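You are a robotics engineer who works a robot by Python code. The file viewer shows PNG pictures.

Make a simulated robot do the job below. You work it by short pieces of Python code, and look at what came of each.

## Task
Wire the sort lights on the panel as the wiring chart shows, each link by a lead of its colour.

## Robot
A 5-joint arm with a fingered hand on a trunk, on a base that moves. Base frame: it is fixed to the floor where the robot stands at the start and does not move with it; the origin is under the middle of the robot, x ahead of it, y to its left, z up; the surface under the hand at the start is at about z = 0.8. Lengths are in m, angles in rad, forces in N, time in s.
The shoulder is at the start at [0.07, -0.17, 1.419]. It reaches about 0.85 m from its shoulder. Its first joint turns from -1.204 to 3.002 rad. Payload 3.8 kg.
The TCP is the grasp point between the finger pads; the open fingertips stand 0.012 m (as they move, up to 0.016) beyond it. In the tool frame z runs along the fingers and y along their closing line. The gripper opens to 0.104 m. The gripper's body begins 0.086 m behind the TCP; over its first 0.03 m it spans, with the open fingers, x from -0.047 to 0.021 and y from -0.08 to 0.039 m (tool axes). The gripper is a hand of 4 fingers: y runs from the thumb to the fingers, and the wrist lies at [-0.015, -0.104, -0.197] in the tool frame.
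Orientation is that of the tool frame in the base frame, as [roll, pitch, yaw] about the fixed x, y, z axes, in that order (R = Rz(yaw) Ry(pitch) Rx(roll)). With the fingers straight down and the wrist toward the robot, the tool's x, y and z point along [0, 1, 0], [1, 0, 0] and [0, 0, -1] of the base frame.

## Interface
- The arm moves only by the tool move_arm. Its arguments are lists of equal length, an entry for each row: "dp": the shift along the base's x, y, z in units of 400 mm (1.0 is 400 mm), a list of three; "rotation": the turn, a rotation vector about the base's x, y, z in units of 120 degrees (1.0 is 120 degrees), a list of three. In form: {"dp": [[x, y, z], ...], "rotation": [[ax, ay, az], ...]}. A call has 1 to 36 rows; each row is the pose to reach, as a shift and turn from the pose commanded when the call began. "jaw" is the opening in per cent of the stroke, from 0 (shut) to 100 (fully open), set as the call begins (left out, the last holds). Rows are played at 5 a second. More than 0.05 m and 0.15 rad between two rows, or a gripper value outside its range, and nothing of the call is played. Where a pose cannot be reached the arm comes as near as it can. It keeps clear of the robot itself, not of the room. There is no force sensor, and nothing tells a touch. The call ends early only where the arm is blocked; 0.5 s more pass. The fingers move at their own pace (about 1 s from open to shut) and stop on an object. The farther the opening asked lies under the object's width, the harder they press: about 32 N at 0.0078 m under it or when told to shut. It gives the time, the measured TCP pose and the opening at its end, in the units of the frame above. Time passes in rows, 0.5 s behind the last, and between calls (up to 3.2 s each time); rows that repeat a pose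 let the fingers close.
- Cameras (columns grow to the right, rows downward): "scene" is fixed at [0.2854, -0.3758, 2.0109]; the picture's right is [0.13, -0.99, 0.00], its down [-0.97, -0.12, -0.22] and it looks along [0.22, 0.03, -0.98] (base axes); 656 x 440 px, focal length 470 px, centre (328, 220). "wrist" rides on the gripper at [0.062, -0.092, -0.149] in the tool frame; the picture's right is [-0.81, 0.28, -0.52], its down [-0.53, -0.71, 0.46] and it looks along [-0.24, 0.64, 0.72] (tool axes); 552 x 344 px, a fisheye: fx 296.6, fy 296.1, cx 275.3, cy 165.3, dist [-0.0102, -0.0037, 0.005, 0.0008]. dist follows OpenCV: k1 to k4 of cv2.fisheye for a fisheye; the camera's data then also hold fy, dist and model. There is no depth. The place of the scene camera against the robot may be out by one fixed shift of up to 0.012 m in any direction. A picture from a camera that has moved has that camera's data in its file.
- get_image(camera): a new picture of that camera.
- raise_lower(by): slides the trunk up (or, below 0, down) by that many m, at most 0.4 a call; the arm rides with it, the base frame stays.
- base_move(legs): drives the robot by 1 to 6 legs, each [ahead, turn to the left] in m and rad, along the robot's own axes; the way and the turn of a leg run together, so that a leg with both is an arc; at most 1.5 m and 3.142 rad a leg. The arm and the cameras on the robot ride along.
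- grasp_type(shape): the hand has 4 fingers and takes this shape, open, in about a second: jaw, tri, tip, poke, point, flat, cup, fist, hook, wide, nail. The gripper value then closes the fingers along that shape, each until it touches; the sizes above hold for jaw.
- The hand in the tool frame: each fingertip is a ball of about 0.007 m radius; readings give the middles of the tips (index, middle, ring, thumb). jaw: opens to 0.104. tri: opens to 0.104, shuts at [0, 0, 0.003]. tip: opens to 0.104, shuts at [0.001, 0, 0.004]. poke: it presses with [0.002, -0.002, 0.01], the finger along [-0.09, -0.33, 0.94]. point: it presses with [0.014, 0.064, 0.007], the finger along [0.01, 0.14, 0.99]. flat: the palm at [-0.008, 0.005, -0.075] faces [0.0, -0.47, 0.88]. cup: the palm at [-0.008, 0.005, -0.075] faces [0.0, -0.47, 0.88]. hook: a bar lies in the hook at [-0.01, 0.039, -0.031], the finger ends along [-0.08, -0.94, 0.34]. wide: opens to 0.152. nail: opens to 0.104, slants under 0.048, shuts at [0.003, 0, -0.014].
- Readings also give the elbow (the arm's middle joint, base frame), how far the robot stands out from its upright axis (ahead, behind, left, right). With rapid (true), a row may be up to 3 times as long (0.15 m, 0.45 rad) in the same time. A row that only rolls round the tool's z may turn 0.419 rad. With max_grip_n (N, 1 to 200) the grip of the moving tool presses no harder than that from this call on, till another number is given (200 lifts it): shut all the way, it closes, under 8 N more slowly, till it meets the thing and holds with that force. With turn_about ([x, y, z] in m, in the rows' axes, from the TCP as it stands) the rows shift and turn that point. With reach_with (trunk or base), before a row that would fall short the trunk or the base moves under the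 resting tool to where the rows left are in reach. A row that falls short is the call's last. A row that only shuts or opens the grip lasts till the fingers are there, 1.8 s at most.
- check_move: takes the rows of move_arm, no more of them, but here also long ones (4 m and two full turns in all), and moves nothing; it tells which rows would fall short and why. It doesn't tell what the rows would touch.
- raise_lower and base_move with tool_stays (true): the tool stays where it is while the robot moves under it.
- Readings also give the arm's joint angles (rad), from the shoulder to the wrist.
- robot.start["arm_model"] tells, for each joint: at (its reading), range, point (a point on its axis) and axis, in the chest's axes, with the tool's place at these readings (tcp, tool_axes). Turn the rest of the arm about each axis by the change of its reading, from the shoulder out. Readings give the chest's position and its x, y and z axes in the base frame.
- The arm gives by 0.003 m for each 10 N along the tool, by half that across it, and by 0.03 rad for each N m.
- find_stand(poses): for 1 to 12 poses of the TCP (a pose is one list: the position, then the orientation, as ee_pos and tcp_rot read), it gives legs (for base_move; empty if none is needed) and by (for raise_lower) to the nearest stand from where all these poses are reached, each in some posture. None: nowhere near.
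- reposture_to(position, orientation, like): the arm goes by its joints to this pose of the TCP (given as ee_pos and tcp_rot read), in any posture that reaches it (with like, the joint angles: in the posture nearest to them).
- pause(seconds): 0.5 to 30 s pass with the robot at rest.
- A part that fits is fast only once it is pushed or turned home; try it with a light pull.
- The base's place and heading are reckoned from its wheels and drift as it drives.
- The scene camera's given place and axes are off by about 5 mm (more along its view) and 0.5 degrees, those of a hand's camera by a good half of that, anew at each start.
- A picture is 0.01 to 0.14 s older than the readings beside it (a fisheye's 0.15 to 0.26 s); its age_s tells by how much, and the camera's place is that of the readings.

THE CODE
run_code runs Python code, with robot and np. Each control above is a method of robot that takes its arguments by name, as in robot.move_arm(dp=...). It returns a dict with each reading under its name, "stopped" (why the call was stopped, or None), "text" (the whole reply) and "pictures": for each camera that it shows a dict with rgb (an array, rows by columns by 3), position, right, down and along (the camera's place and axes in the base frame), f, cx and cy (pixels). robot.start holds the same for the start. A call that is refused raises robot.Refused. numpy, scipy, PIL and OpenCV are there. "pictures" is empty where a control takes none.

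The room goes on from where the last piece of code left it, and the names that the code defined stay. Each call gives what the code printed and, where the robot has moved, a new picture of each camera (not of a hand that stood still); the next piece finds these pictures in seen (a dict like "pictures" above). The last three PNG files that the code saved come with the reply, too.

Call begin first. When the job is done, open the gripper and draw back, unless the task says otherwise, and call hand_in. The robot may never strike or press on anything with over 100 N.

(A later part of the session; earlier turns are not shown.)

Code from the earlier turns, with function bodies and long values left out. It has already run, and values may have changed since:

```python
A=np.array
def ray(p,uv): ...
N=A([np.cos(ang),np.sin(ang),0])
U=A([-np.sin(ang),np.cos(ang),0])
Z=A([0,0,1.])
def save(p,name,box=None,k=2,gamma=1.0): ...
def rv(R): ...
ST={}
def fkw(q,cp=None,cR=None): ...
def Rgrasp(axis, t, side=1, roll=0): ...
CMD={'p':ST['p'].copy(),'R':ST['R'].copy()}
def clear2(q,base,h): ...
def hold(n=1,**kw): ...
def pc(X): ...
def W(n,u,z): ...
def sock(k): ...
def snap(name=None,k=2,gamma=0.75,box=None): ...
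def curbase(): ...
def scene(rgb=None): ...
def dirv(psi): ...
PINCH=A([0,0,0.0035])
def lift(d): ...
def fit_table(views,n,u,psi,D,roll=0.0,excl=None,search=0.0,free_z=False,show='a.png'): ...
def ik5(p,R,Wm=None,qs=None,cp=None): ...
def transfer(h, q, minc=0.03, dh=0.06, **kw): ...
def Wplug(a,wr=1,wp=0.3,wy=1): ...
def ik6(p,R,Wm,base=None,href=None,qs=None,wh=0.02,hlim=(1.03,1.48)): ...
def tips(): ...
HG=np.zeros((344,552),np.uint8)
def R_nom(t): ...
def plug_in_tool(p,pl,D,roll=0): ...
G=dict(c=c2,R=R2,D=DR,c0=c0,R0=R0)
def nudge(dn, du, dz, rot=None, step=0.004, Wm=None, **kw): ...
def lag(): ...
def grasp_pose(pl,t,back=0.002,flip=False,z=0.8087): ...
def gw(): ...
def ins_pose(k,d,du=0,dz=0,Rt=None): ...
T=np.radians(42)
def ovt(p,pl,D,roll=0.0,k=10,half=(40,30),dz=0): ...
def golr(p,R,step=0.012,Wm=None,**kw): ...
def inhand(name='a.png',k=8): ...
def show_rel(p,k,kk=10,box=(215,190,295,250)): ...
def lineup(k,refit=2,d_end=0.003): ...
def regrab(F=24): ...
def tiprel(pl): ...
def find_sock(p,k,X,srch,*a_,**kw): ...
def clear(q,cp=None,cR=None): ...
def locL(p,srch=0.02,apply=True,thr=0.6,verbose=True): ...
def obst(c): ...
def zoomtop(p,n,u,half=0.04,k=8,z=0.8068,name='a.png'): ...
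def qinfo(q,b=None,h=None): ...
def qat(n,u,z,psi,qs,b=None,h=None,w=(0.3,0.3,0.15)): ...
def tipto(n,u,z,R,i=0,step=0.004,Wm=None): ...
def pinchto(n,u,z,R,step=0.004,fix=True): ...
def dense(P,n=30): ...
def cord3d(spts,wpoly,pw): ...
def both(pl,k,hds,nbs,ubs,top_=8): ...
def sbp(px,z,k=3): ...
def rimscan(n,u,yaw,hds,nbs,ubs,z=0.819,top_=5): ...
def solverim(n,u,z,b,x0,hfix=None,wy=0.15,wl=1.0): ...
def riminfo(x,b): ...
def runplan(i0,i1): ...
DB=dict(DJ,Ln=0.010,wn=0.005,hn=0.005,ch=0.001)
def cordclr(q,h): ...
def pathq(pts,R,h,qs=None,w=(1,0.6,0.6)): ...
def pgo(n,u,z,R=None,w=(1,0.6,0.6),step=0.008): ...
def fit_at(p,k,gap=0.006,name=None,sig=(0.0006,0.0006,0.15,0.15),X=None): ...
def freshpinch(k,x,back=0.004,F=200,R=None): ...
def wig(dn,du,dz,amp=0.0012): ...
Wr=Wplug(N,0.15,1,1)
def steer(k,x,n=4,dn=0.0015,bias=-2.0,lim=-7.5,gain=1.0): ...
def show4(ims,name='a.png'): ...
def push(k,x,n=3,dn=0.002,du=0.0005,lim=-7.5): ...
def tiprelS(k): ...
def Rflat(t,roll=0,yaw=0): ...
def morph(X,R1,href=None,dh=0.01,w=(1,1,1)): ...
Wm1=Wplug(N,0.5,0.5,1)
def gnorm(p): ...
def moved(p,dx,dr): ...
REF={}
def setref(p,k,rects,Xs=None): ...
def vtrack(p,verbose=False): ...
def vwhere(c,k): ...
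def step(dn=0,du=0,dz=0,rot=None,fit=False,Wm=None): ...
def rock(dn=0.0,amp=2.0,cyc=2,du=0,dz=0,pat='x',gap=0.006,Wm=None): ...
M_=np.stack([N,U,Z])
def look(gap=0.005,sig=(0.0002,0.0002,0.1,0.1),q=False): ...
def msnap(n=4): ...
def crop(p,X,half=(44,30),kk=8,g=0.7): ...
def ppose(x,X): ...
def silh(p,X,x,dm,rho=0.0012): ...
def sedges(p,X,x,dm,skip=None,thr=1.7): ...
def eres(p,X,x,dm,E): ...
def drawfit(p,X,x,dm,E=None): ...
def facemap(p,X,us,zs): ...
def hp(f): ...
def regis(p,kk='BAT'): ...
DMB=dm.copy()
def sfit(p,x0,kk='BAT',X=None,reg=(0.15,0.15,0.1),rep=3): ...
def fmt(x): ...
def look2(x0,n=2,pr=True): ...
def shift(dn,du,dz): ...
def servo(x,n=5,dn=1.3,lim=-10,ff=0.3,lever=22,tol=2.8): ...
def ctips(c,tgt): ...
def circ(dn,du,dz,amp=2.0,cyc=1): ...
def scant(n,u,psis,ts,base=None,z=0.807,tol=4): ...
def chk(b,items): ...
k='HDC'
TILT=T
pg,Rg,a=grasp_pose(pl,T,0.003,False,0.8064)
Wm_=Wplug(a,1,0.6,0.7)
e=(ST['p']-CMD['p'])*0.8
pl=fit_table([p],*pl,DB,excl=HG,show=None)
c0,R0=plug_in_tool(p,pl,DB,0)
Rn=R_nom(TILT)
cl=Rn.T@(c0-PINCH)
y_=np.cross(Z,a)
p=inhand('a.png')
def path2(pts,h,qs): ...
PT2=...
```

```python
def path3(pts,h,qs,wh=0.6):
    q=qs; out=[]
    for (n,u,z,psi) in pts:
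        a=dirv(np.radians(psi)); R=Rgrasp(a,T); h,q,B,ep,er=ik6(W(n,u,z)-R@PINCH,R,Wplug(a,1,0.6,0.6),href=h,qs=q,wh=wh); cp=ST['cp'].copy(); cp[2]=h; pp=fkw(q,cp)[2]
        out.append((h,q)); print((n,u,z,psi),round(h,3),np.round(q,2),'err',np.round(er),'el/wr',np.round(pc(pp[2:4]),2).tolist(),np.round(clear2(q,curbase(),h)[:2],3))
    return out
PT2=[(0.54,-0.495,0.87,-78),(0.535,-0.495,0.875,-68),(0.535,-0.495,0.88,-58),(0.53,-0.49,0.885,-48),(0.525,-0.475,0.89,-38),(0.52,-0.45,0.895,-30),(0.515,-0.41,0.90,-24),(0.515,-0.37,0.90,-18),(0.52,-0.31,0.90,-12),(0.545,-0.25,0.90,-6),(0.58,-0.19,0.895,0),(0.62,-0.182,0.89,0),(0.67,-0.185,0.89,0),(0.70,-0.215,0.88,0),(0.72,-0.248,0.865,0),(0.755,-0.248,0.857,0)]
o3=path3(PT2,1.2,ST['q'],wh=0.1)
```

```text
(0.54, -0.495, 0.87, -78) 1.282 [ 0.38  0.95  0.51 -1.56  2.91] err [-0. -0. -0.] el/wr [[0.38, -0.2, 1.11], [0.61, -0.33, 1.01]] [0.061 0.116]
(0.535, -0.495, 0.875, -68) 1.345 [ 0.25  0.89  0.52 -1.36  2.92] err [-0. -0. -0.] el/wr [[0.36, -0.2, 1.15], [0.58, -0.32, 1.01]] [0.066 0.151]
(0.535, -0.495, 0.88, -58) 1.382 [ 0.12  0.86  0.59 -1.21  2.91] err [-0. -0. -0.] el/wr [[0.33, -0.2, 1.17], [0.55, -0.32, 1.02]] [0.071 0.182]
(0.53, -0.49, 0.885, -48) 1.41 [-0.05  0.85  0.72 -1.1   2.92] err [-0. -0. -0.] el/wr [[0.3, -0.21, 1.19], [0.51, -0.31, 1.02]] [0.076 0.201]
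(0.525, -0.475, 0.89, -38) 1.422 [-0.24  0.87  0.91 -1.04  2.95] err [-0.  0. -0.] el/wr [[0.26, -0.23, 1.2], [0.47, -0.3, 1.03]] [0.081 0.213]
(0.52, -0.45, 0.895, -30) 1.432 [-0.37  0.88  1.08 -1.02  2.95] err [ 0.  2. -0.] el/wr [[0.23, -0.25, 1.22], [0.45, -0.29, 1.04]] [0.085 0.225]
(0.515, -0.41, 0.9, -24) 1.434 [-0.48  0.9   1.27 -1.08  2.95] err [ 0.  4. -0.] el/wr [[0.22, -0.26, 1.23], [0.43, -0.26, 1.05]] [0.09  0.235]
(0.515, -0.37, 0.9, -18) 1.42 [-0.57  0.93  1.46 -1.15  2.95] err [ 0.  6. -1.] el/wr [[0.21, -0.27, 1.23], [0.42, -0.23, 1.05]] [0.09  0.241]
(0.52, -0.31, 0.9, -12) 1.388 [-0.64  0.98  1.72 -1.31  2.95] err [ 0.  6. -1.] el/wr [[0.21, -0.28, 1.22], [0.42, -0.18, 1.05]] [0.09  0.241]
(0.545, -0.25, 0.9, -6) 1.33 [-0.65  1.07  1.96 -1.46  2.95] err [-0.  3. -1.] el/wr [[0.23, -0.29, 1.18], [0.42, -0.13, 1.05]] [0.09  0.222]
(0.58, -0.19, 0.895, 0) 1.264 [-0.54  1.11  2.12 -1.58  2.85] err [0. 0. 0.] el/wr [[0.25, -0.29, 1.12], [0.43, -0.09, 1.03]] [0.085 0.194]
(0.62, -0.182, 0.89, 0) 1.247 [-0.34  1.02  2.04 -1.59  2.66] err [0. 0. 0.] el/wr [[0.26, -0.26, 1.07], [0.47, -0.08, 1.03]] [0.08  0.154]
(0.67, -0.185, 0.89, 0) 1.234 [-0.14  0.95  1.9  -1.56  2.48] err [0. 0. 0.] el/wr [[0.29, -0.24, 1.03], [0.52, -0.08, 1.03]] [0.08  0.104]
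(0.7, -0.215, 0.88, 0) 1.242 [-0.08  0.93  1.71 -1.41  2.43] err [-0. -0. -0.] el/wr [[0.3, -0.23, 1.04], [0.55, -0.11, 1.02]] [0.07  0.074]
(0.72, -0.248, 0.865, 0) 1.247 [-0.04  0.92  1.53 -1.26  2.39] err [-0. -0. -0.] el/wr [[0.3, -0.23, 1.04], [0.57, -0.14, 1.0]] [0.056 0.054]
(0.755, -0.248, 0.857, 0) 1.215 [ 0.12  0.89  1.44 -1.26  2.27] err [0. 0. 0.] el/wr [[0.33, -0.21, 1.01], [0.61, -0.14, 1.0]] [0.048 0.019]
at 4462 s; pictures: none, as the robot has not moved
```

```python
ims=[]
for i,(hh,q) in enumerate(o3[:10]):
    ok=transfer(hh,q,minc=0.012,dh=0.035)
    if i in (4,7,9): ims.append(scene()['rgb'][90:310,230:450])
    if not ok or gw()<0.005: print('halt',i,gw()); break
print(pc(ST['p']),gw()); save(np.hstack(ims),'b.png',k=2); p=inhand('a.png')
```

```text
[[ 0.5419 -0.2453  0.9015]] 0.0107
in hand: centre [ 4.4 -0.2 -1.5] roll,pitch,yaw [-0.7  3.5 -0. ] tip [26.7 -0.2 -2.9] cost 0.43
at 4492 s; pictures: scene, wrist, b.png, a.png
```

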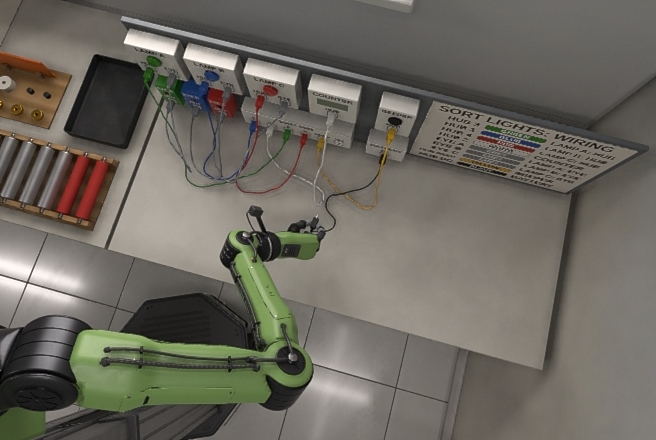

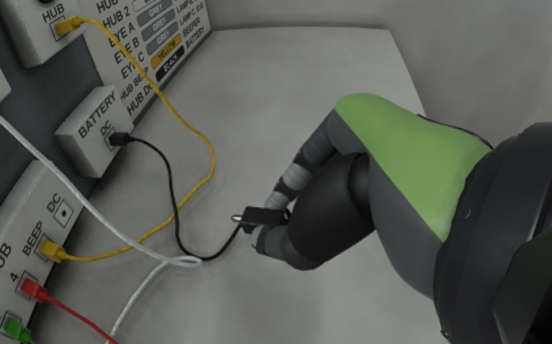

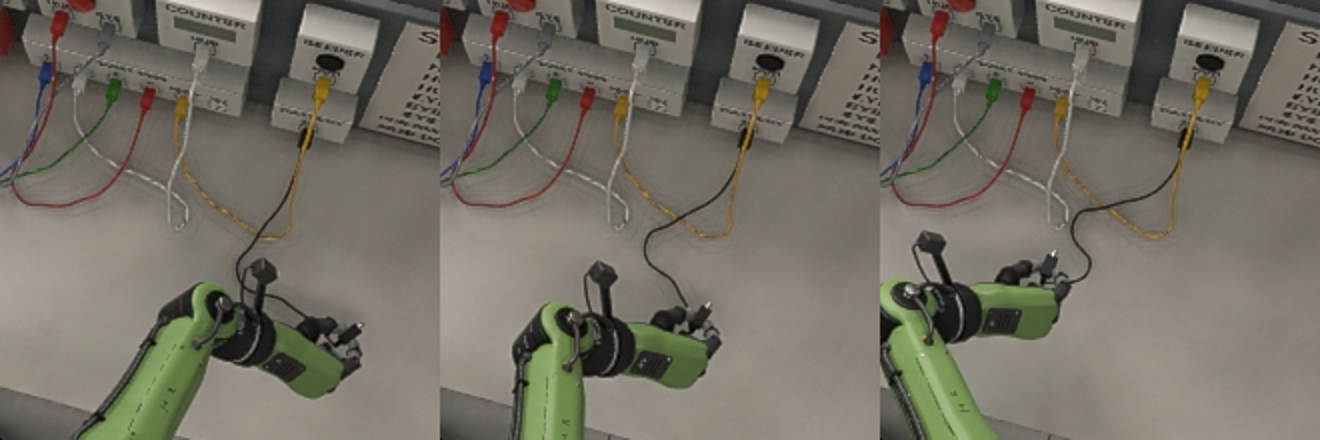

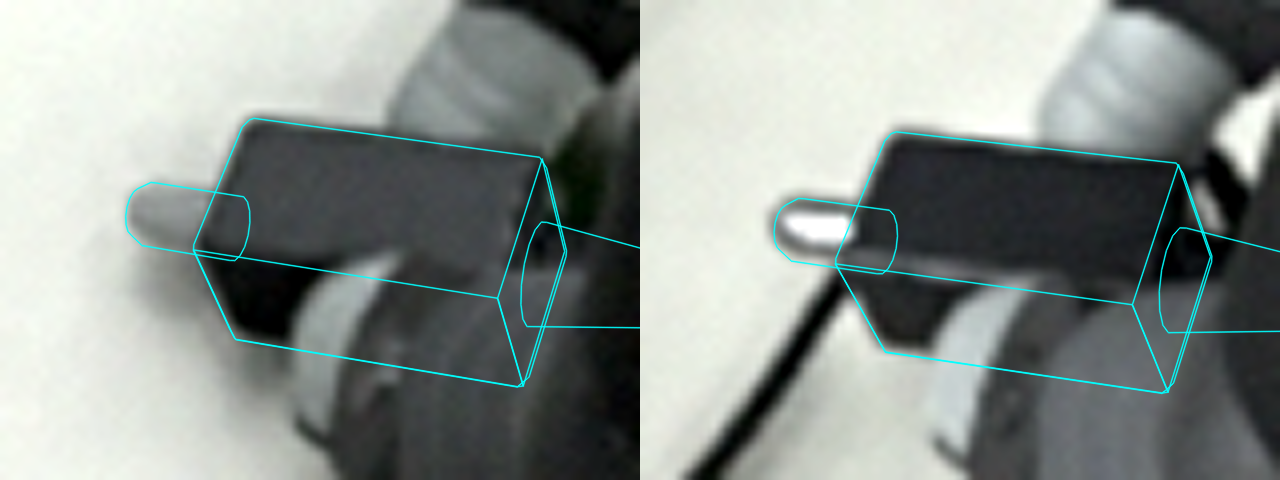

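```python
x_=locL(p,srch=0.01,apply=False); print(find_sock(p,'HDC',sock('HDC'),0.008)[:2],np.round(M_@(find_sock(p,'HDC',sock('HDC'),0.008)[2]-sock('HDC'))*1e3,1))
uv=A([[20,138],[48,163],[80,198],[110,230],[150,255],[195,264]],float); d=ray(p,uv)
for u_ in (-0.21,-0.22,-0.23): X=p['position']+d*((W(0,u_,0)-p['position'])@U/(d@U))[:,None]; print(u_,np.round(pc(X),3)[:,[0,2]].tolist())
ims=[];iw=[]
for i in (10,11):
    hh,q=o3[i]; ok=transfer(hh,q,minc=0.012,dh=0.03); ims.append(scene()['rgb'][90:310,230:450]); iw.append(snap()['rgb'])
    if not ok or gw()<0.005: print('halt',i,gw()); break
print(pc(ST['p']),gw()); save(np.hstack(ims),'b.png',k=3); save(np.hstack(iw),'a.png',k=1.3)
```

```text
locL n 3 shift mm [ 0.2 -0.8  0. ] yaw -0.11 rms 0.03 sig [0.9 0.6 0.7 5.7]
(array([ 63.5318, 212.9968]), np.float32(0.7407888)) [-0.  -0.2 -0. ]
-0.21 [[0.657, 1.001], [0.645, 0.984], [0.64, 0.956], [0.637, 0.924], [0.619, 0.898], [0.585, 0.897]]
-0.22 [[0.68, 0.992], [0.667, 0.972], [0.66, 0.94], [0.657, 0.903], [0.636, 0.872], [0.597, 0.872]]
-0.23 [[0.703, 0.983], [0.688, 0.96], [0.681, 0.924], [0.677, 0.882], [0.653, 0.847], [0.609, 0.847]]
[[ 0.6169 -0.1813  0.8917]] 0.0107
at 4500 s; pictures: scene, wrist, b.png, a.png
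```

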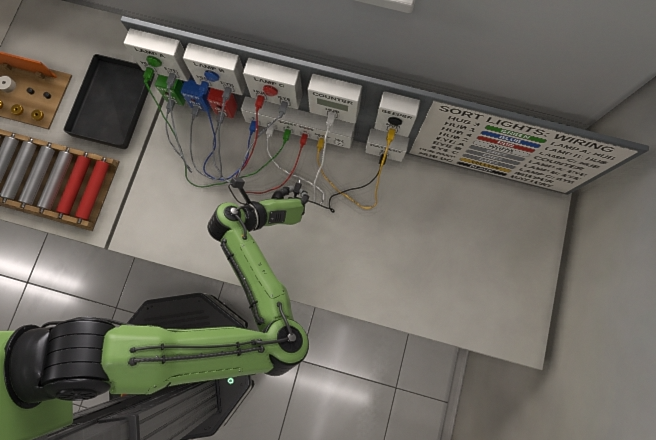

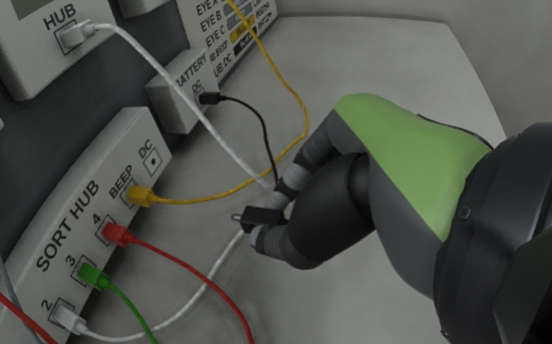

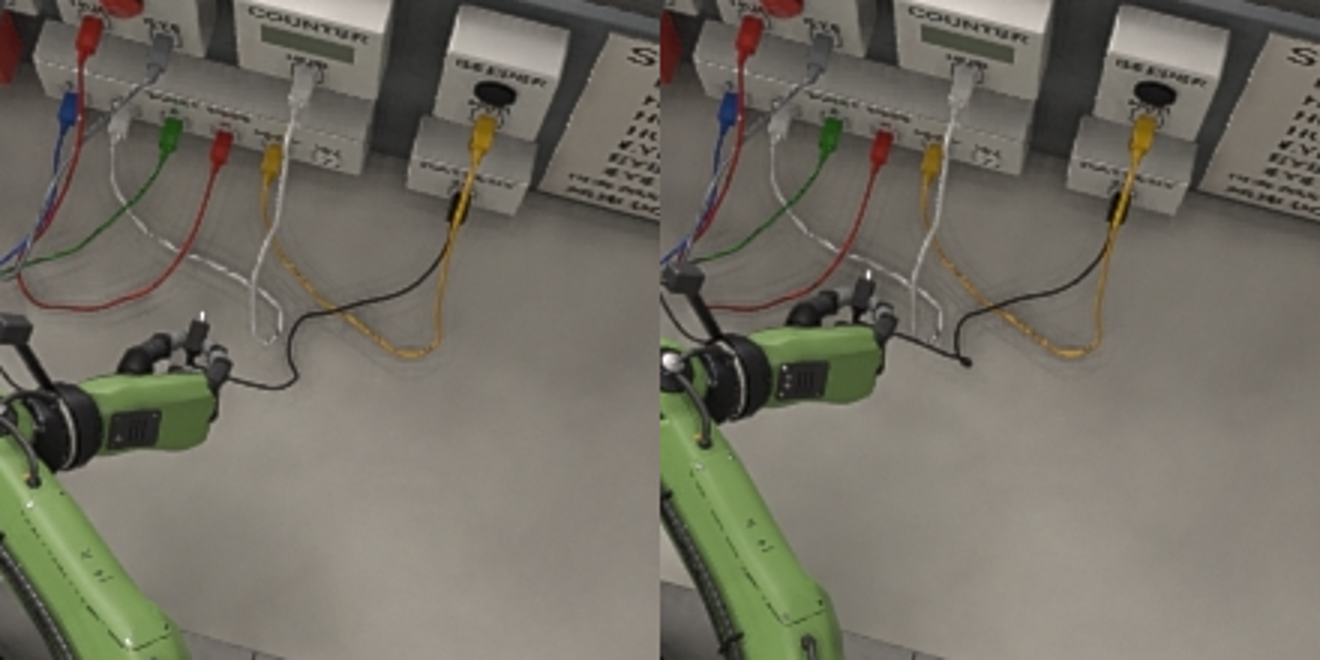

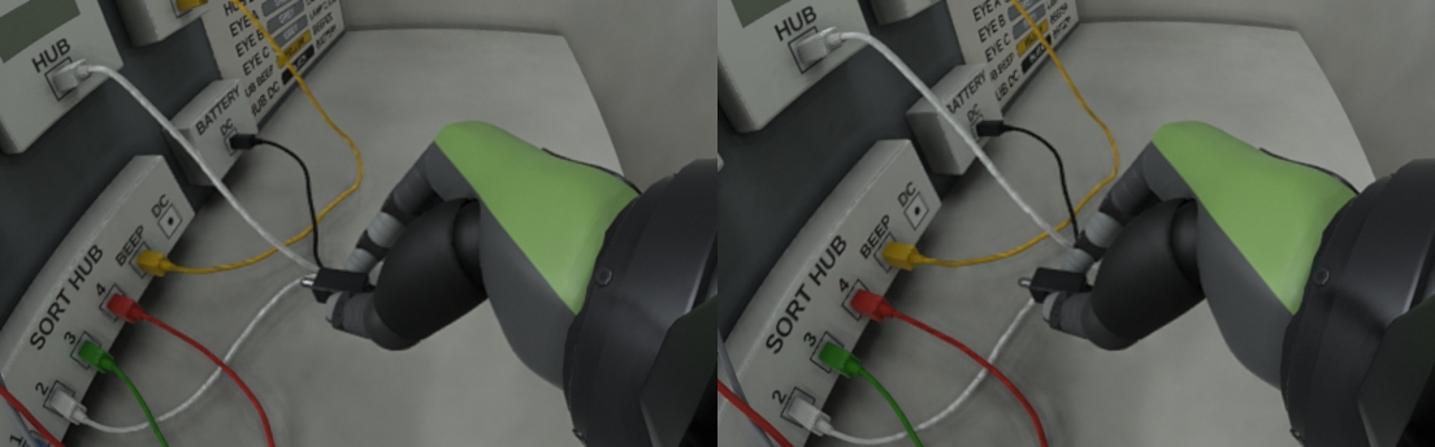

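```python
ims=[];iw=[]
for i in (12,13,14):
    hh,q=o3[i]; ok=transfer(hh,q,minc=0.012,dh=0.03); ims.append(scene()['rgb'][90:270,250:430]); iw.append(snap()['rgb'])
    if not ok or gw()<0.005: print('halt',i,gw()); break
print(pc(ST['p']),gw(),lag()); save(np.hstack(ims),'b.png',k=2.6); save(np.hstack(iw),'a.png',k=0.9)
```

```text
[[ 0.7173 -0.2465  0.8676]] 0.0107 [ 0.2  0.9 -2. ]
at 4506 s; pictures: scene, wrist, b.png, a.png
```

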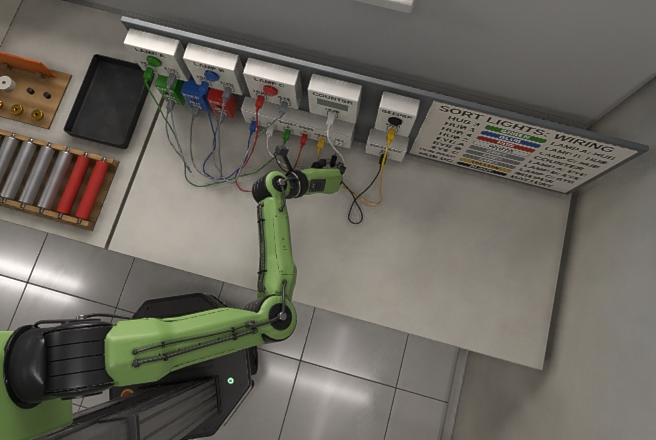

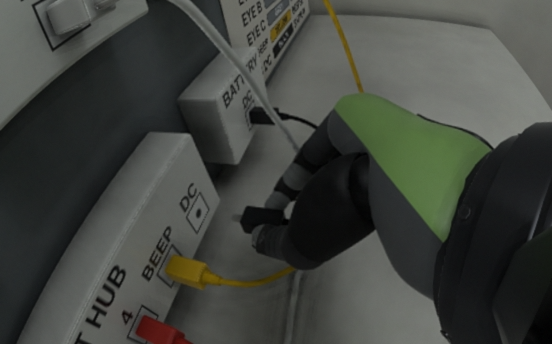

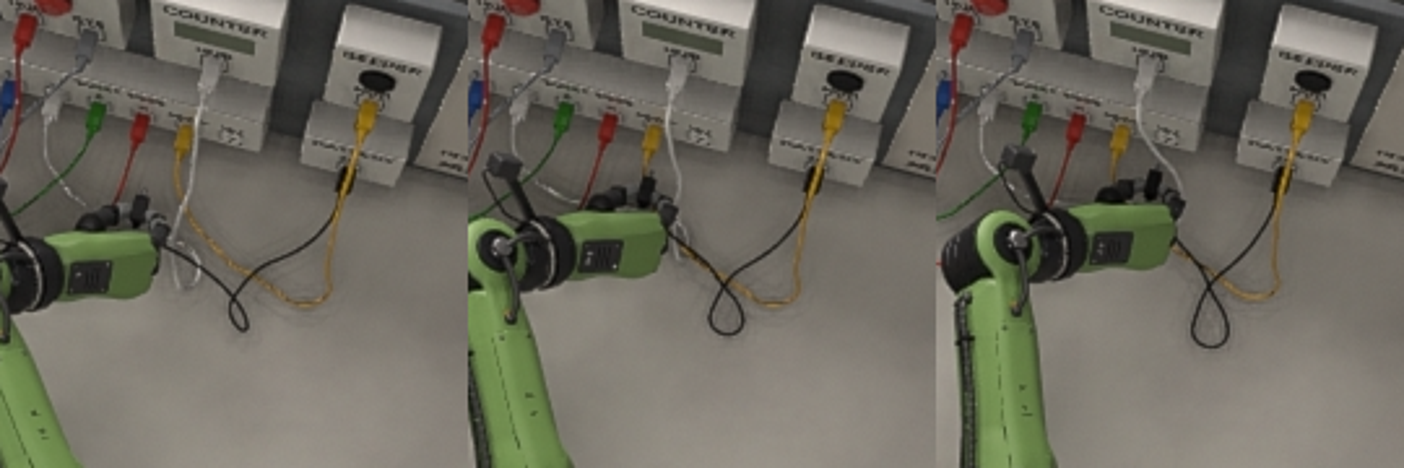

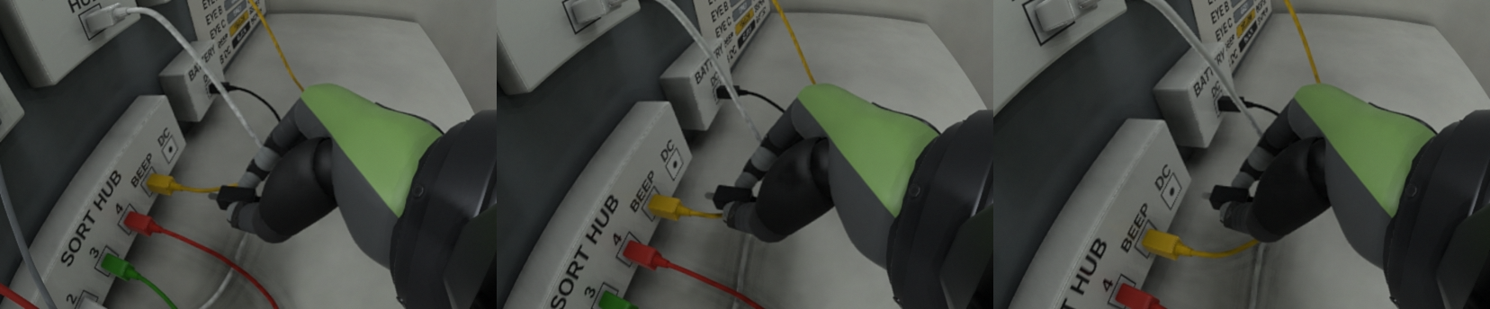

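```python
p=inhand('c.png')
pi_,Ri=ins_pose(k,-0.002); h,q,B,ep,er=ik6(pi_,Ri,Wplug(N,1,1,1),href=1.22,qs=ST['q'],wh=0.003); print(h,q,er)
print(morph(W(0.725,-0.248,0.862),Ri,href=h))
p,t,e=lineup(k)
```

```text
in hand: centre [ 4.1 -0.3 -0.4] roll,pitch,yaw [0.4 2.1 2.2] tip [26.4  0.6 -1.3] cost 0.12
1.1870852245039782 [ 0.1162  0.9238  1.5024 -1.3305  2.3143] [0. 0. 0.]
target h 1.216 [-0.02  0.95  1.58 -1.32  2.43] [-0. -0. -0.]
True
 seen ['HDC'] shift [ 0.1 -0.5  0.2]
in hand: centre [ 4.1 -0.2 -0.4] roll,pitch,yaw [1.  1.6 2.5] tip [26.3  0.8 -1. ] cost 0.1
 tip to socket mm (n,u,z) [-26.3   1.8   4.3] angles [ 1.3 -0.3  0.2]
 seen ['HDC'] shift [ 0.2 -0.4  0.2]
in hand: centre [ 4.1 -0.2 -0.4] roll,pitch,yaw [1.1 1.5 2.6] tip [26.3  0.8 -1. ] cost 0.12
 tip to socket mm (n,u,z) [-12.5  -0.3  -2.2] angles [1.8 0.3 1.2]
 seen ['HDC'] shift [ 0.5 -0.8  0.4]
 tip to socket mm (n,u,z) [-5.2  1.   1.6] angles [1.8 0.9 1.3]
 seen ['HDC'] shift [ 0.5 -0.8  0.4]
[ 0.8  1.6 -0.5]
at 4518 s; pictures: scene, wrist, c.png, b.png, a.png
```

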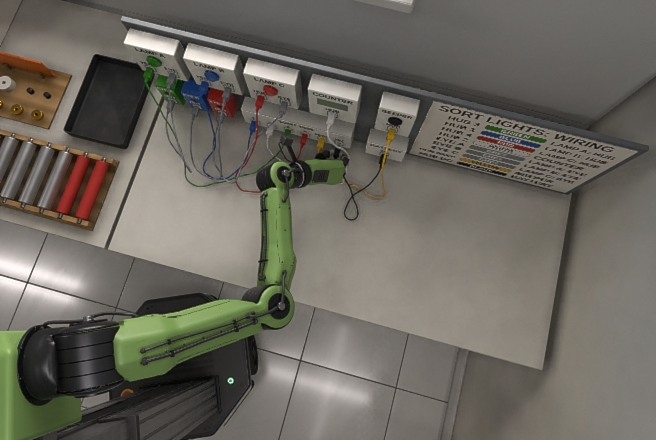

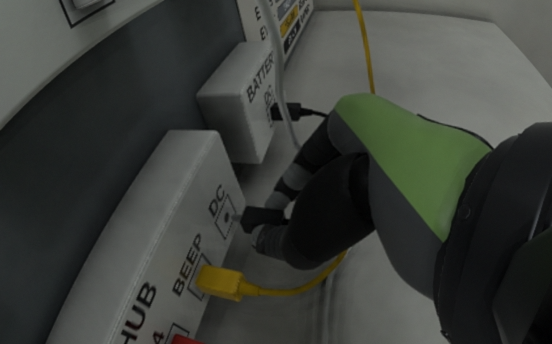

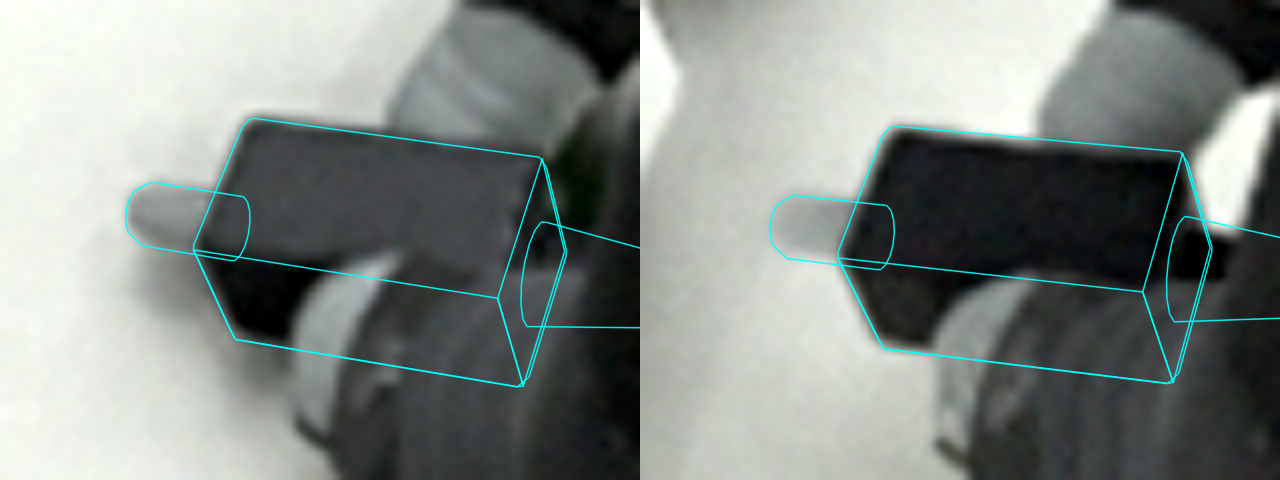

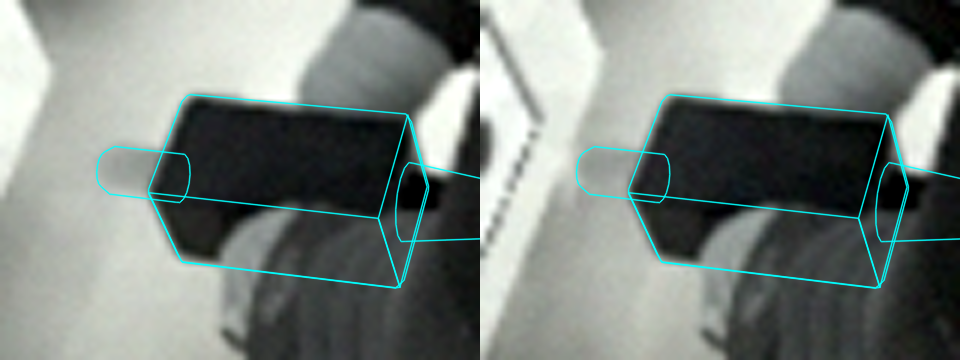

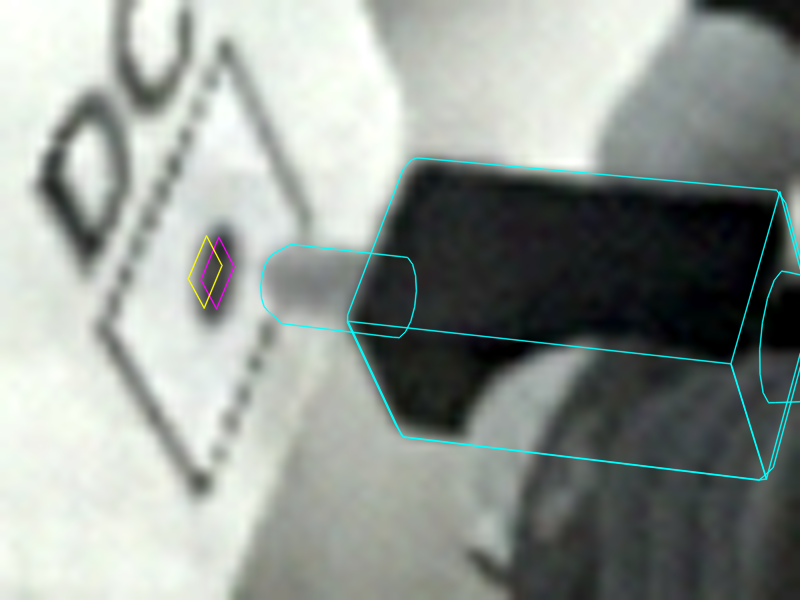

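```python
REFB=dict(REF); p=msnap(3); Xs=regis(p,'HDC'); print(np.round(M_@(Xs-sock(k))*1e3,2),np.round(M_@(find_sock(p,k,sock(k),0.004)[2]-sock(k))*1e3,2))
pr=setref(p,k,[(-0.268,-0.232,0.862,0.888),(-0.222,-0.178,0.870,0.888),(-0.16,-0.09,0.885,0.915)])
def look2(x0,n=2,pr=True):
    c=vtrack(msnap(n)); x,E,X,q_=sfit(c,x0,kk=k); f=A(ST['r']['fingertips'])
    tp_=(c['tp']+f[[0,3]]@c['tR'].T-X)@np.stack([N,U,Z],1)*1e3
    if pr: print(fmt(x),'q%.2f'%q_,0 if E is None else len(E),'lag',np.round(c['lag'],1),'tips',np.round(tp_,1).tolist(),'fy',round(f[0][1]*1e3,1),round(f[3][1]*1e3,1))
    c['tips']=tp_; return c,x,drawfit(c,X,x,DMB,E)
Wm1_flat=Wm1.copy(); Wm1=Wplug(N,1,1,1)
c=vtrack(snap()); t,e=vwhere(c,k); print(t,e,c['lag'])
c,t,e=step(1.5,-t[1],-t[2]); c,t,e=step(-1.2-t[0],-t[1],-t[2])
save(np.hstack([crop(c,sock(k)-0.016*N),show_rel(c,k,box=(205,190,285,250))[:480]]),'a.png',k=1)
```

```text
[-0.   -0.06  1.42] [ 0.   -0.24  1.36]
features 31
[-4.7  0.5  0.7] [1.8 0.9 1.3] [ 0.76  1.82 -1.84]
lag [ 0.41  1.09 -1.06] tip [-3.5 -0.8  0.7] [1.8 0.9 1.3] gw 0.0107 f [ 0.7 13.3  2.8] [  1.6 -12.4   1.6] 0.05
lag [-0.17  1.33 -1.29] tip [-1.8  0.2 -0.3] [2.  1.2 1.4] gw 0.0107 f [ 0.7 13.3  2.8] [  1.6 -12.4   1.6] 0.05
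no socket seen
at 4520 s; pictures: scene, wrist, a.png
```

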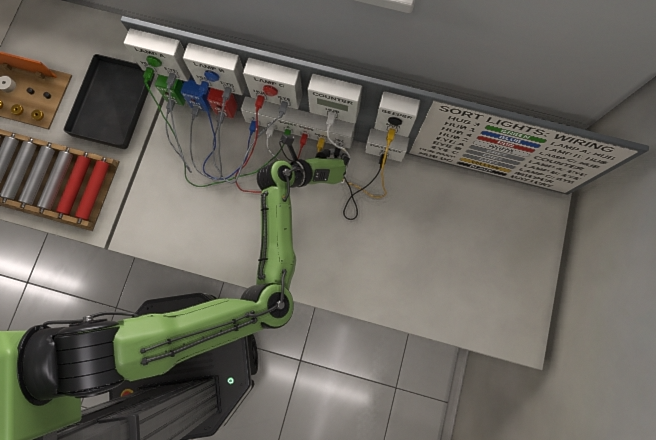

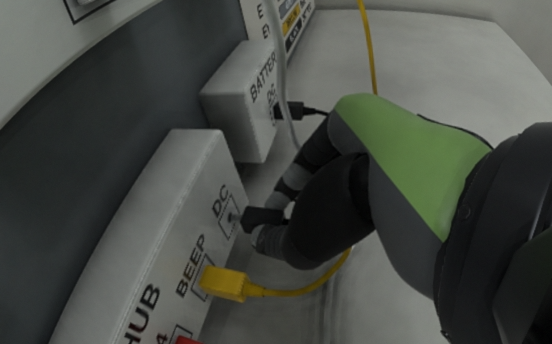

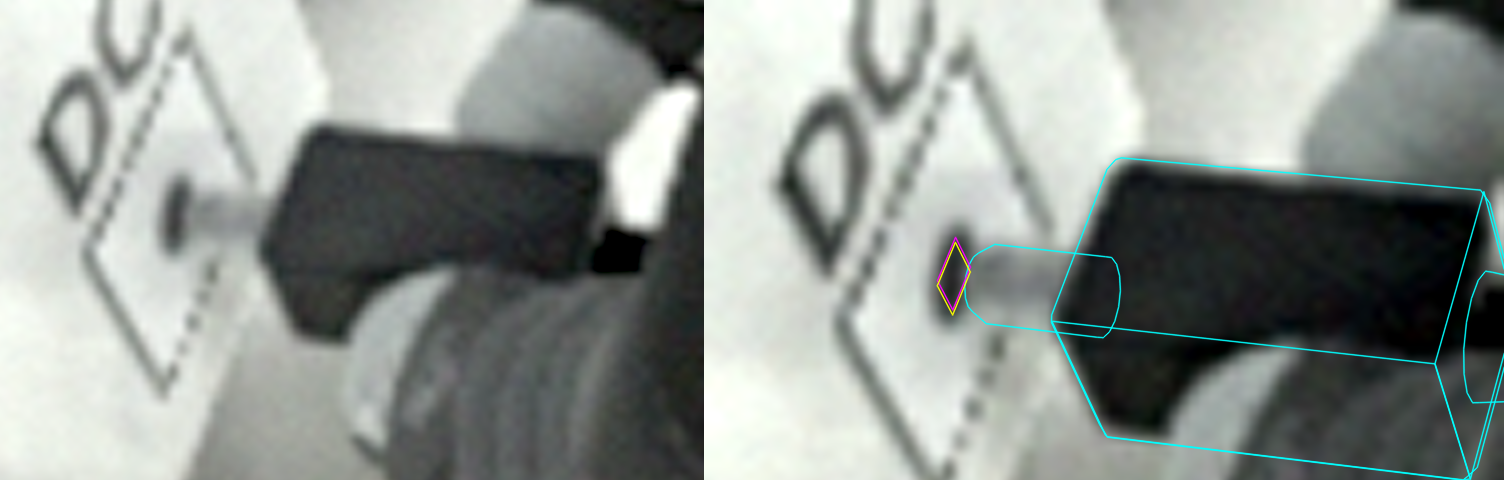

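```python
RH=CMD['R'].copy(); x=A([0.0105,0.02,0.02,0.03]); ims=[]
for i in range(5):
    shift(1.5,0,0); x[0]-=0.0012; c,x,im=look2(x); ims.append(im); print('    ',vwhere(c,k)[0])
    if c['lag'][0]<-3: break
show4(ims)
```

```text
gap 10.2 pitch -0.7 yaw 1.9 roll 3.9 q0.70 74 lag [-1.1  1.3 -1.2] tips [[-27.8, -13.6, 1.3], [-28.4, 11.4, 1.5]] fy 13.3 -11.7
     [-1.2  0.1 -0.2]
gap 8.2 pitch -2.8 yaw 4.0 roll 0.2 q0.85 72 lag [-0.4  0.7 -1.5] tips [[-23.0, -14.3, 0.8], [-26.0, 10.7, 1.9]] fy 13.3 -11.6
     [ 1.  -0.4 -0.5]
gap 6.9 pitch -4.2 yaw 8.0 roll -0.1 q0.82 73 lag [-0.2  0.3 -0.9] tips [[-21.3, -14.7, 1.3], [-25.3, 8.6, 1.5]] fy 13.3 -9.9
     [ 2.6 -0.8  0.1]
gap 6.7 pitch -5.6 yaw 8.3 roll 2.6 q0.69 72 lag [-1.3  0.4 -0.8] tips [[-23.0, -14.9, 1.2], [-25.7, 8.7, 0.4]] fy 13.7 -9.8
     [ 3.1 -0.7  0.1]
gap 6.6 pitch -6.2 yaw 9.0 roll 3.3 q0.68 74 lag [-2.5  0.3 -0.8] tips [[-22.7, -15.0, 1.2], [-26.1, 8.8, 0.2]] fy 13.7 -9.9
     [ 3.4 -0.8  0.2]
at 4524 s; pictures: scene, wrist, a.png
```

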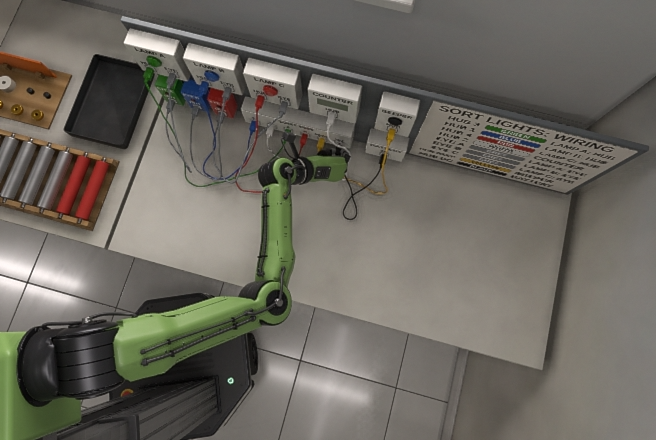

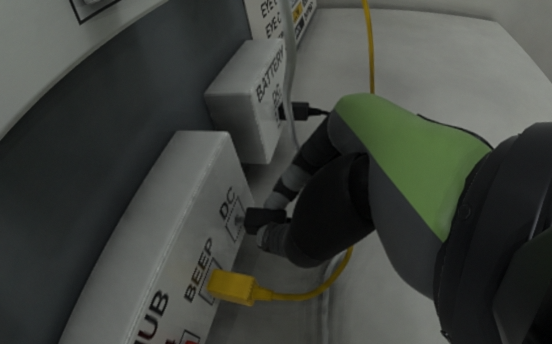

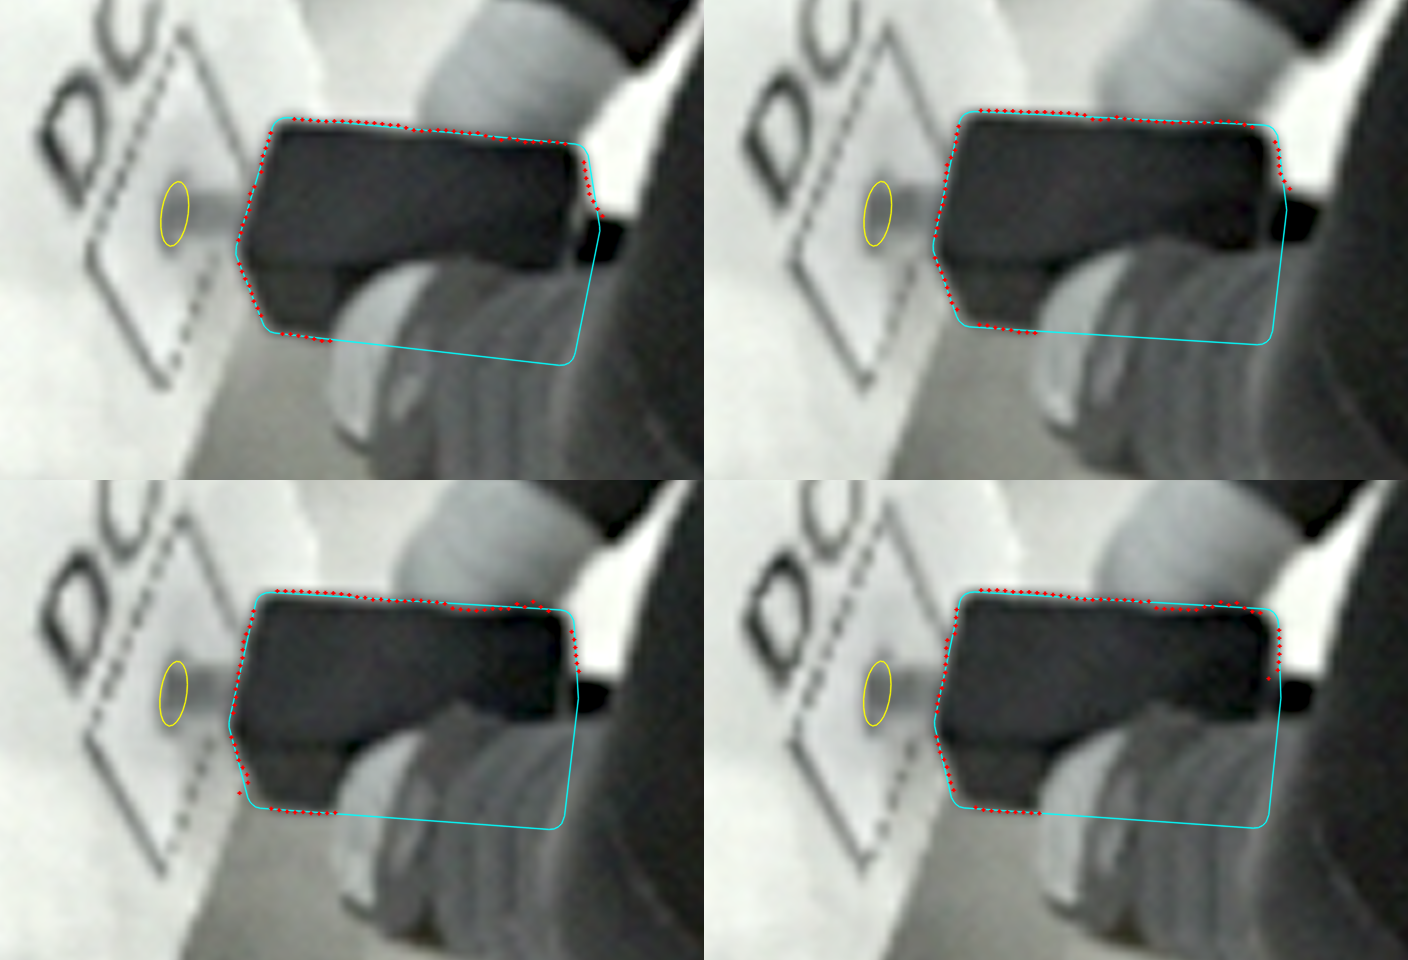

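```python
for dmt in ([0.0265,0.0142,0.0129],[0.0265,0.0129,0.0142],[0.0265,0.0135,0.0135]):
    DMB=A(dmt); x_,E,X,q_=sfit(c,[0.0067,0,0.1,0.03],kk=k); print(dmt,fmt(x_),round(q_,2))
DMB=A([0.0265,0.0142,0.0129]); print(np.round(Wr,2))
def tiltt(c):
    m=c['tips'].mean(0); return round(np.degrees((m[2]-0.4)/-m[0]),1),round(np.degrees((-m[1]-0.4)/-m[0]),1)
def turn(dn,du,dz,yaw,pitch=0):
    global RH
    nudge(dn*1e-3,du*1e-3,dz*1e-3,rot=np.radians([0,pitch,yaw]),Wm=Wr,tol=0.025); hold(1,tol=0.025); RH=CMD['R'].copy()
ims=[]
for i in range(3):
    pt,yw=tiltt(c); turn(0.3,0,0,-np.clip(yw,-3.5,3.5)); c,x,im=look2(x); ims.append(im); print('   tilt by tips',tiltt(c),vwhere(c,k))
show4(ims)
```

```text
[0.0265, 0.0142, 0.0129] gap 6.6 pitch -6.2 yaw 9.0 roll 3.6 0.65
[0.0265, 0.0129, 0.0142] gap 6.7 pitch -5.5 yaw 9.1 roll 10.1 0.58
[0.0265, 0.0135, 0.0135] gap 6.7 pitch -5.6 yaw 9.1 roll 7.5 0.62
[[ 0.15 -0.    0.  ]
 [ 0.03  1.   -0.  ]
 [ 0.    0.    1.  ]]
gap 5.9 pitch -7.3 yaw 5.0 roll 3.6 q0.61 75 lag [-2.   0.6 -0.8] tips [[-22.8, -13.2, 0.6], [-24.7, 10.7, 0.5]] fy 13.7 -9.9
   tilt by tips (np.float64(0.3), np.float64(2.1)) (array([ 4.1, -0.6,  0. ]), array([ 4.3,  1.5, -2.2]))
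gap 5.3 pitch -7.7 yaw 2.0 roll 2.4 q0.58 76 lag [-1.8  0.7 -0.7] tips [[-22.7, -12.1, 0.3], [-23.8, 11.9, 0.7]] fy 13.7 -9.9
   tilt by tips (np.float64(0.2), np.float64(-0.7)) (array([ 4.6, -0.4,  0.2]), array([ 5.6,  1.4, -4.3]))
gap 5.4 pitch -6.0 yaw 2.6 roll 3.2 q0.65 74 lag [-2.   0.7 -0.5] tips [[-22.4, -12.5, 0.5], [-23.8, 11.4, 0.8]] fy 13.7 -9.9
   tilt by tips (np.float64(0.7), np.float64(0.3)) (array([ 4.8, -0.4,  0.4]), array([ 5.3,  1.4, -3.5]))
at 4526 s; pictures: scene, wrist, a.png
```

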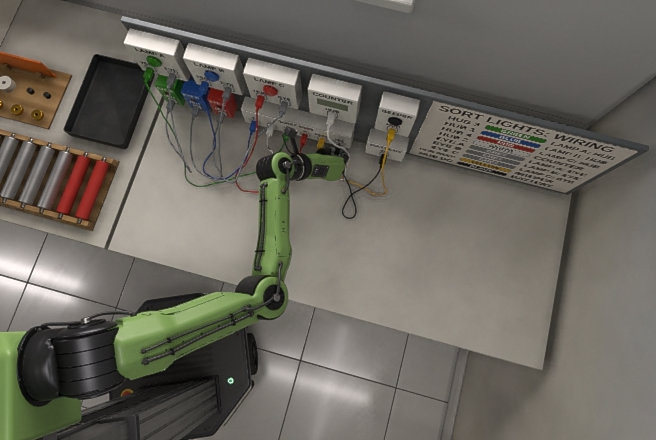

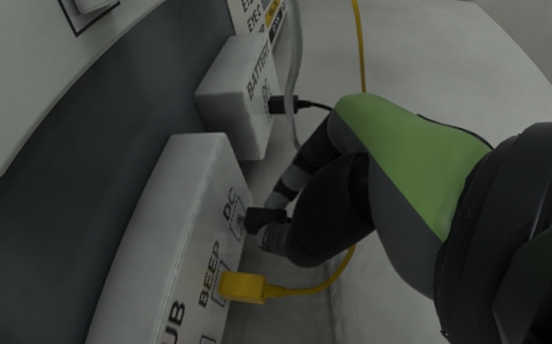

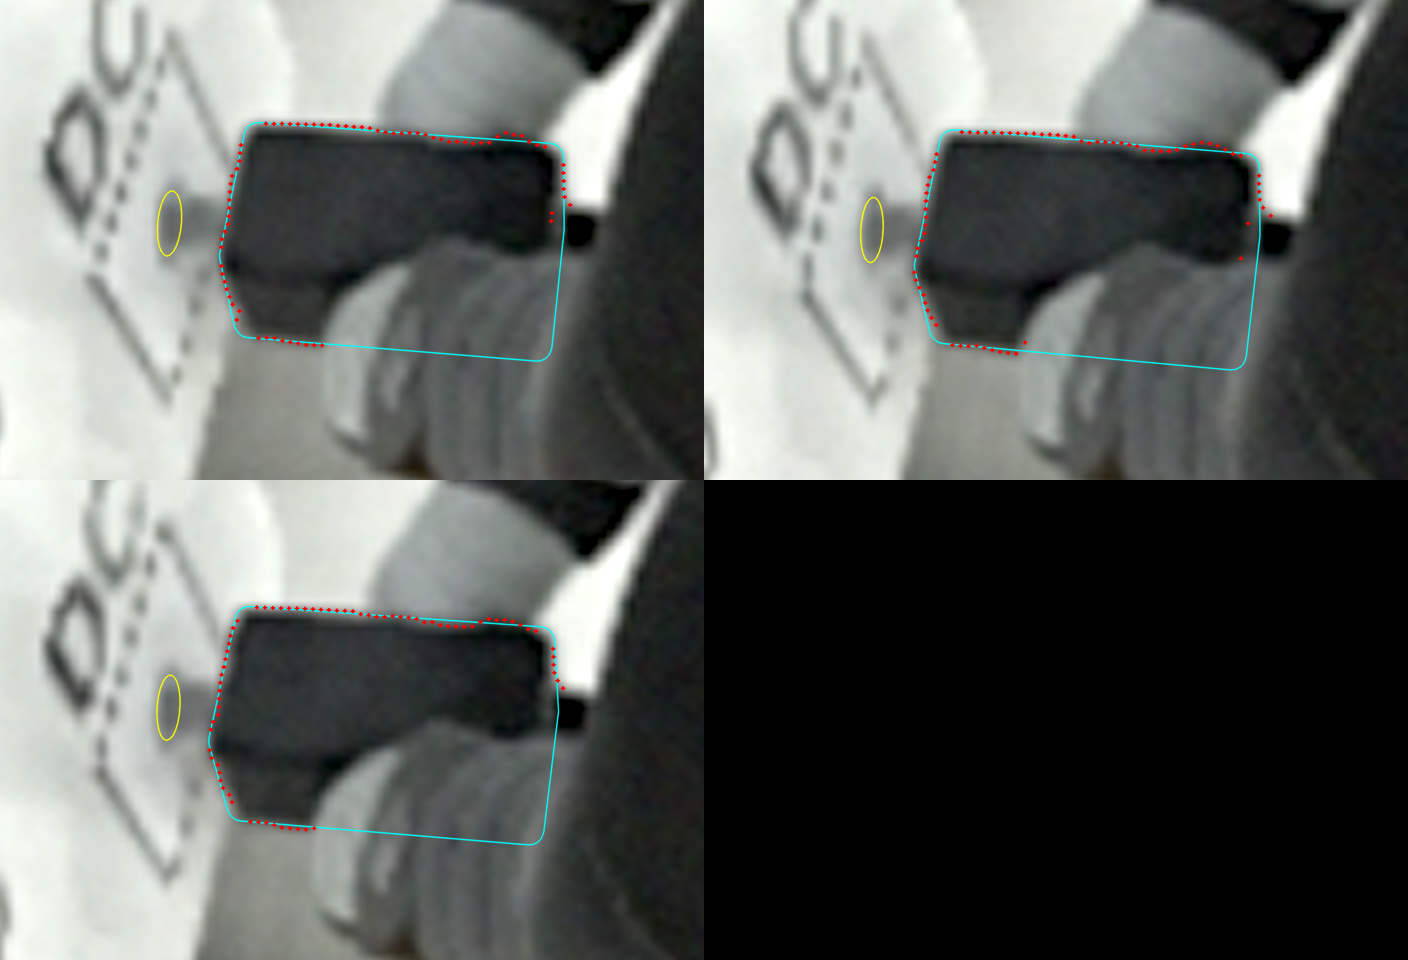

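```python
print(np.round(clear(ST['q']),3),np.round(pc(c['position']),3)); ims=[]
for i in range(3):
    pt,yw=tiltt(c); circ(1.2,np.clip(yw*0.4,-1,1)+0.4,0,amp=1.3); c,x,im=look2(x); ims.append(im); print('   tilt by tips',tiltt(c),vwhere(c,k),np.round(clear(ST['q'])[1],3))
    if c['lag'][0]<-5.5 or gw()<0.004: break
show4(ims)
```

```text
[0.043 0.009 0.554 0.419] [[ 0.709 -0.158  1.021]]
gap 5.0 pitch -5.8 yaw 1.9 roll 1.2 q0.70 74 lag [-2.3  0.4 -0.6] tips [[-21.6, -12.3, 0.4], [-22.9, 11.6, 0.7]] fy 13.7 -9.9
   tilt by tips (np.float64(0.4), np.float64(-0.1)) (array([ 5.6, -0.2,  0.3]), array([ 5.3,  1.5, -3.6])) 0.008
gap 4.6 pitch -7.6 yaw 3.1 roll 3.1 q0.76 74 lag [-3.2  0.  -0.5] tips [[-21.2, -12.2, 0.5], [-22.6, 11.7, 0.8]] fy 13.7 -9.9
   tilt by tips (np.float64(0.7), np.float64(-0.4)) (array([ 6. , -0.1,  0.5]), array([ 5.4,  1.2, -3.4])) 0.008
gap 4.0 pitch -8.2 yaw 3.1 roll 3.4 q0.79 75 lag [-3.6 -0.1 -0.7] tips [[-20.4, -12.1, 0.2], [-21.8, 11.8, 0.6]] fy 13.7 -9.9
   tilt by tips (np.float64(0.1), np.float64(-0.8)) (array([6.8, 0. , 0.3]), array([ 5.5,  1.2, -3.4])) 0.007
at 4533 s; pictures: scene, wrist, a.png
```

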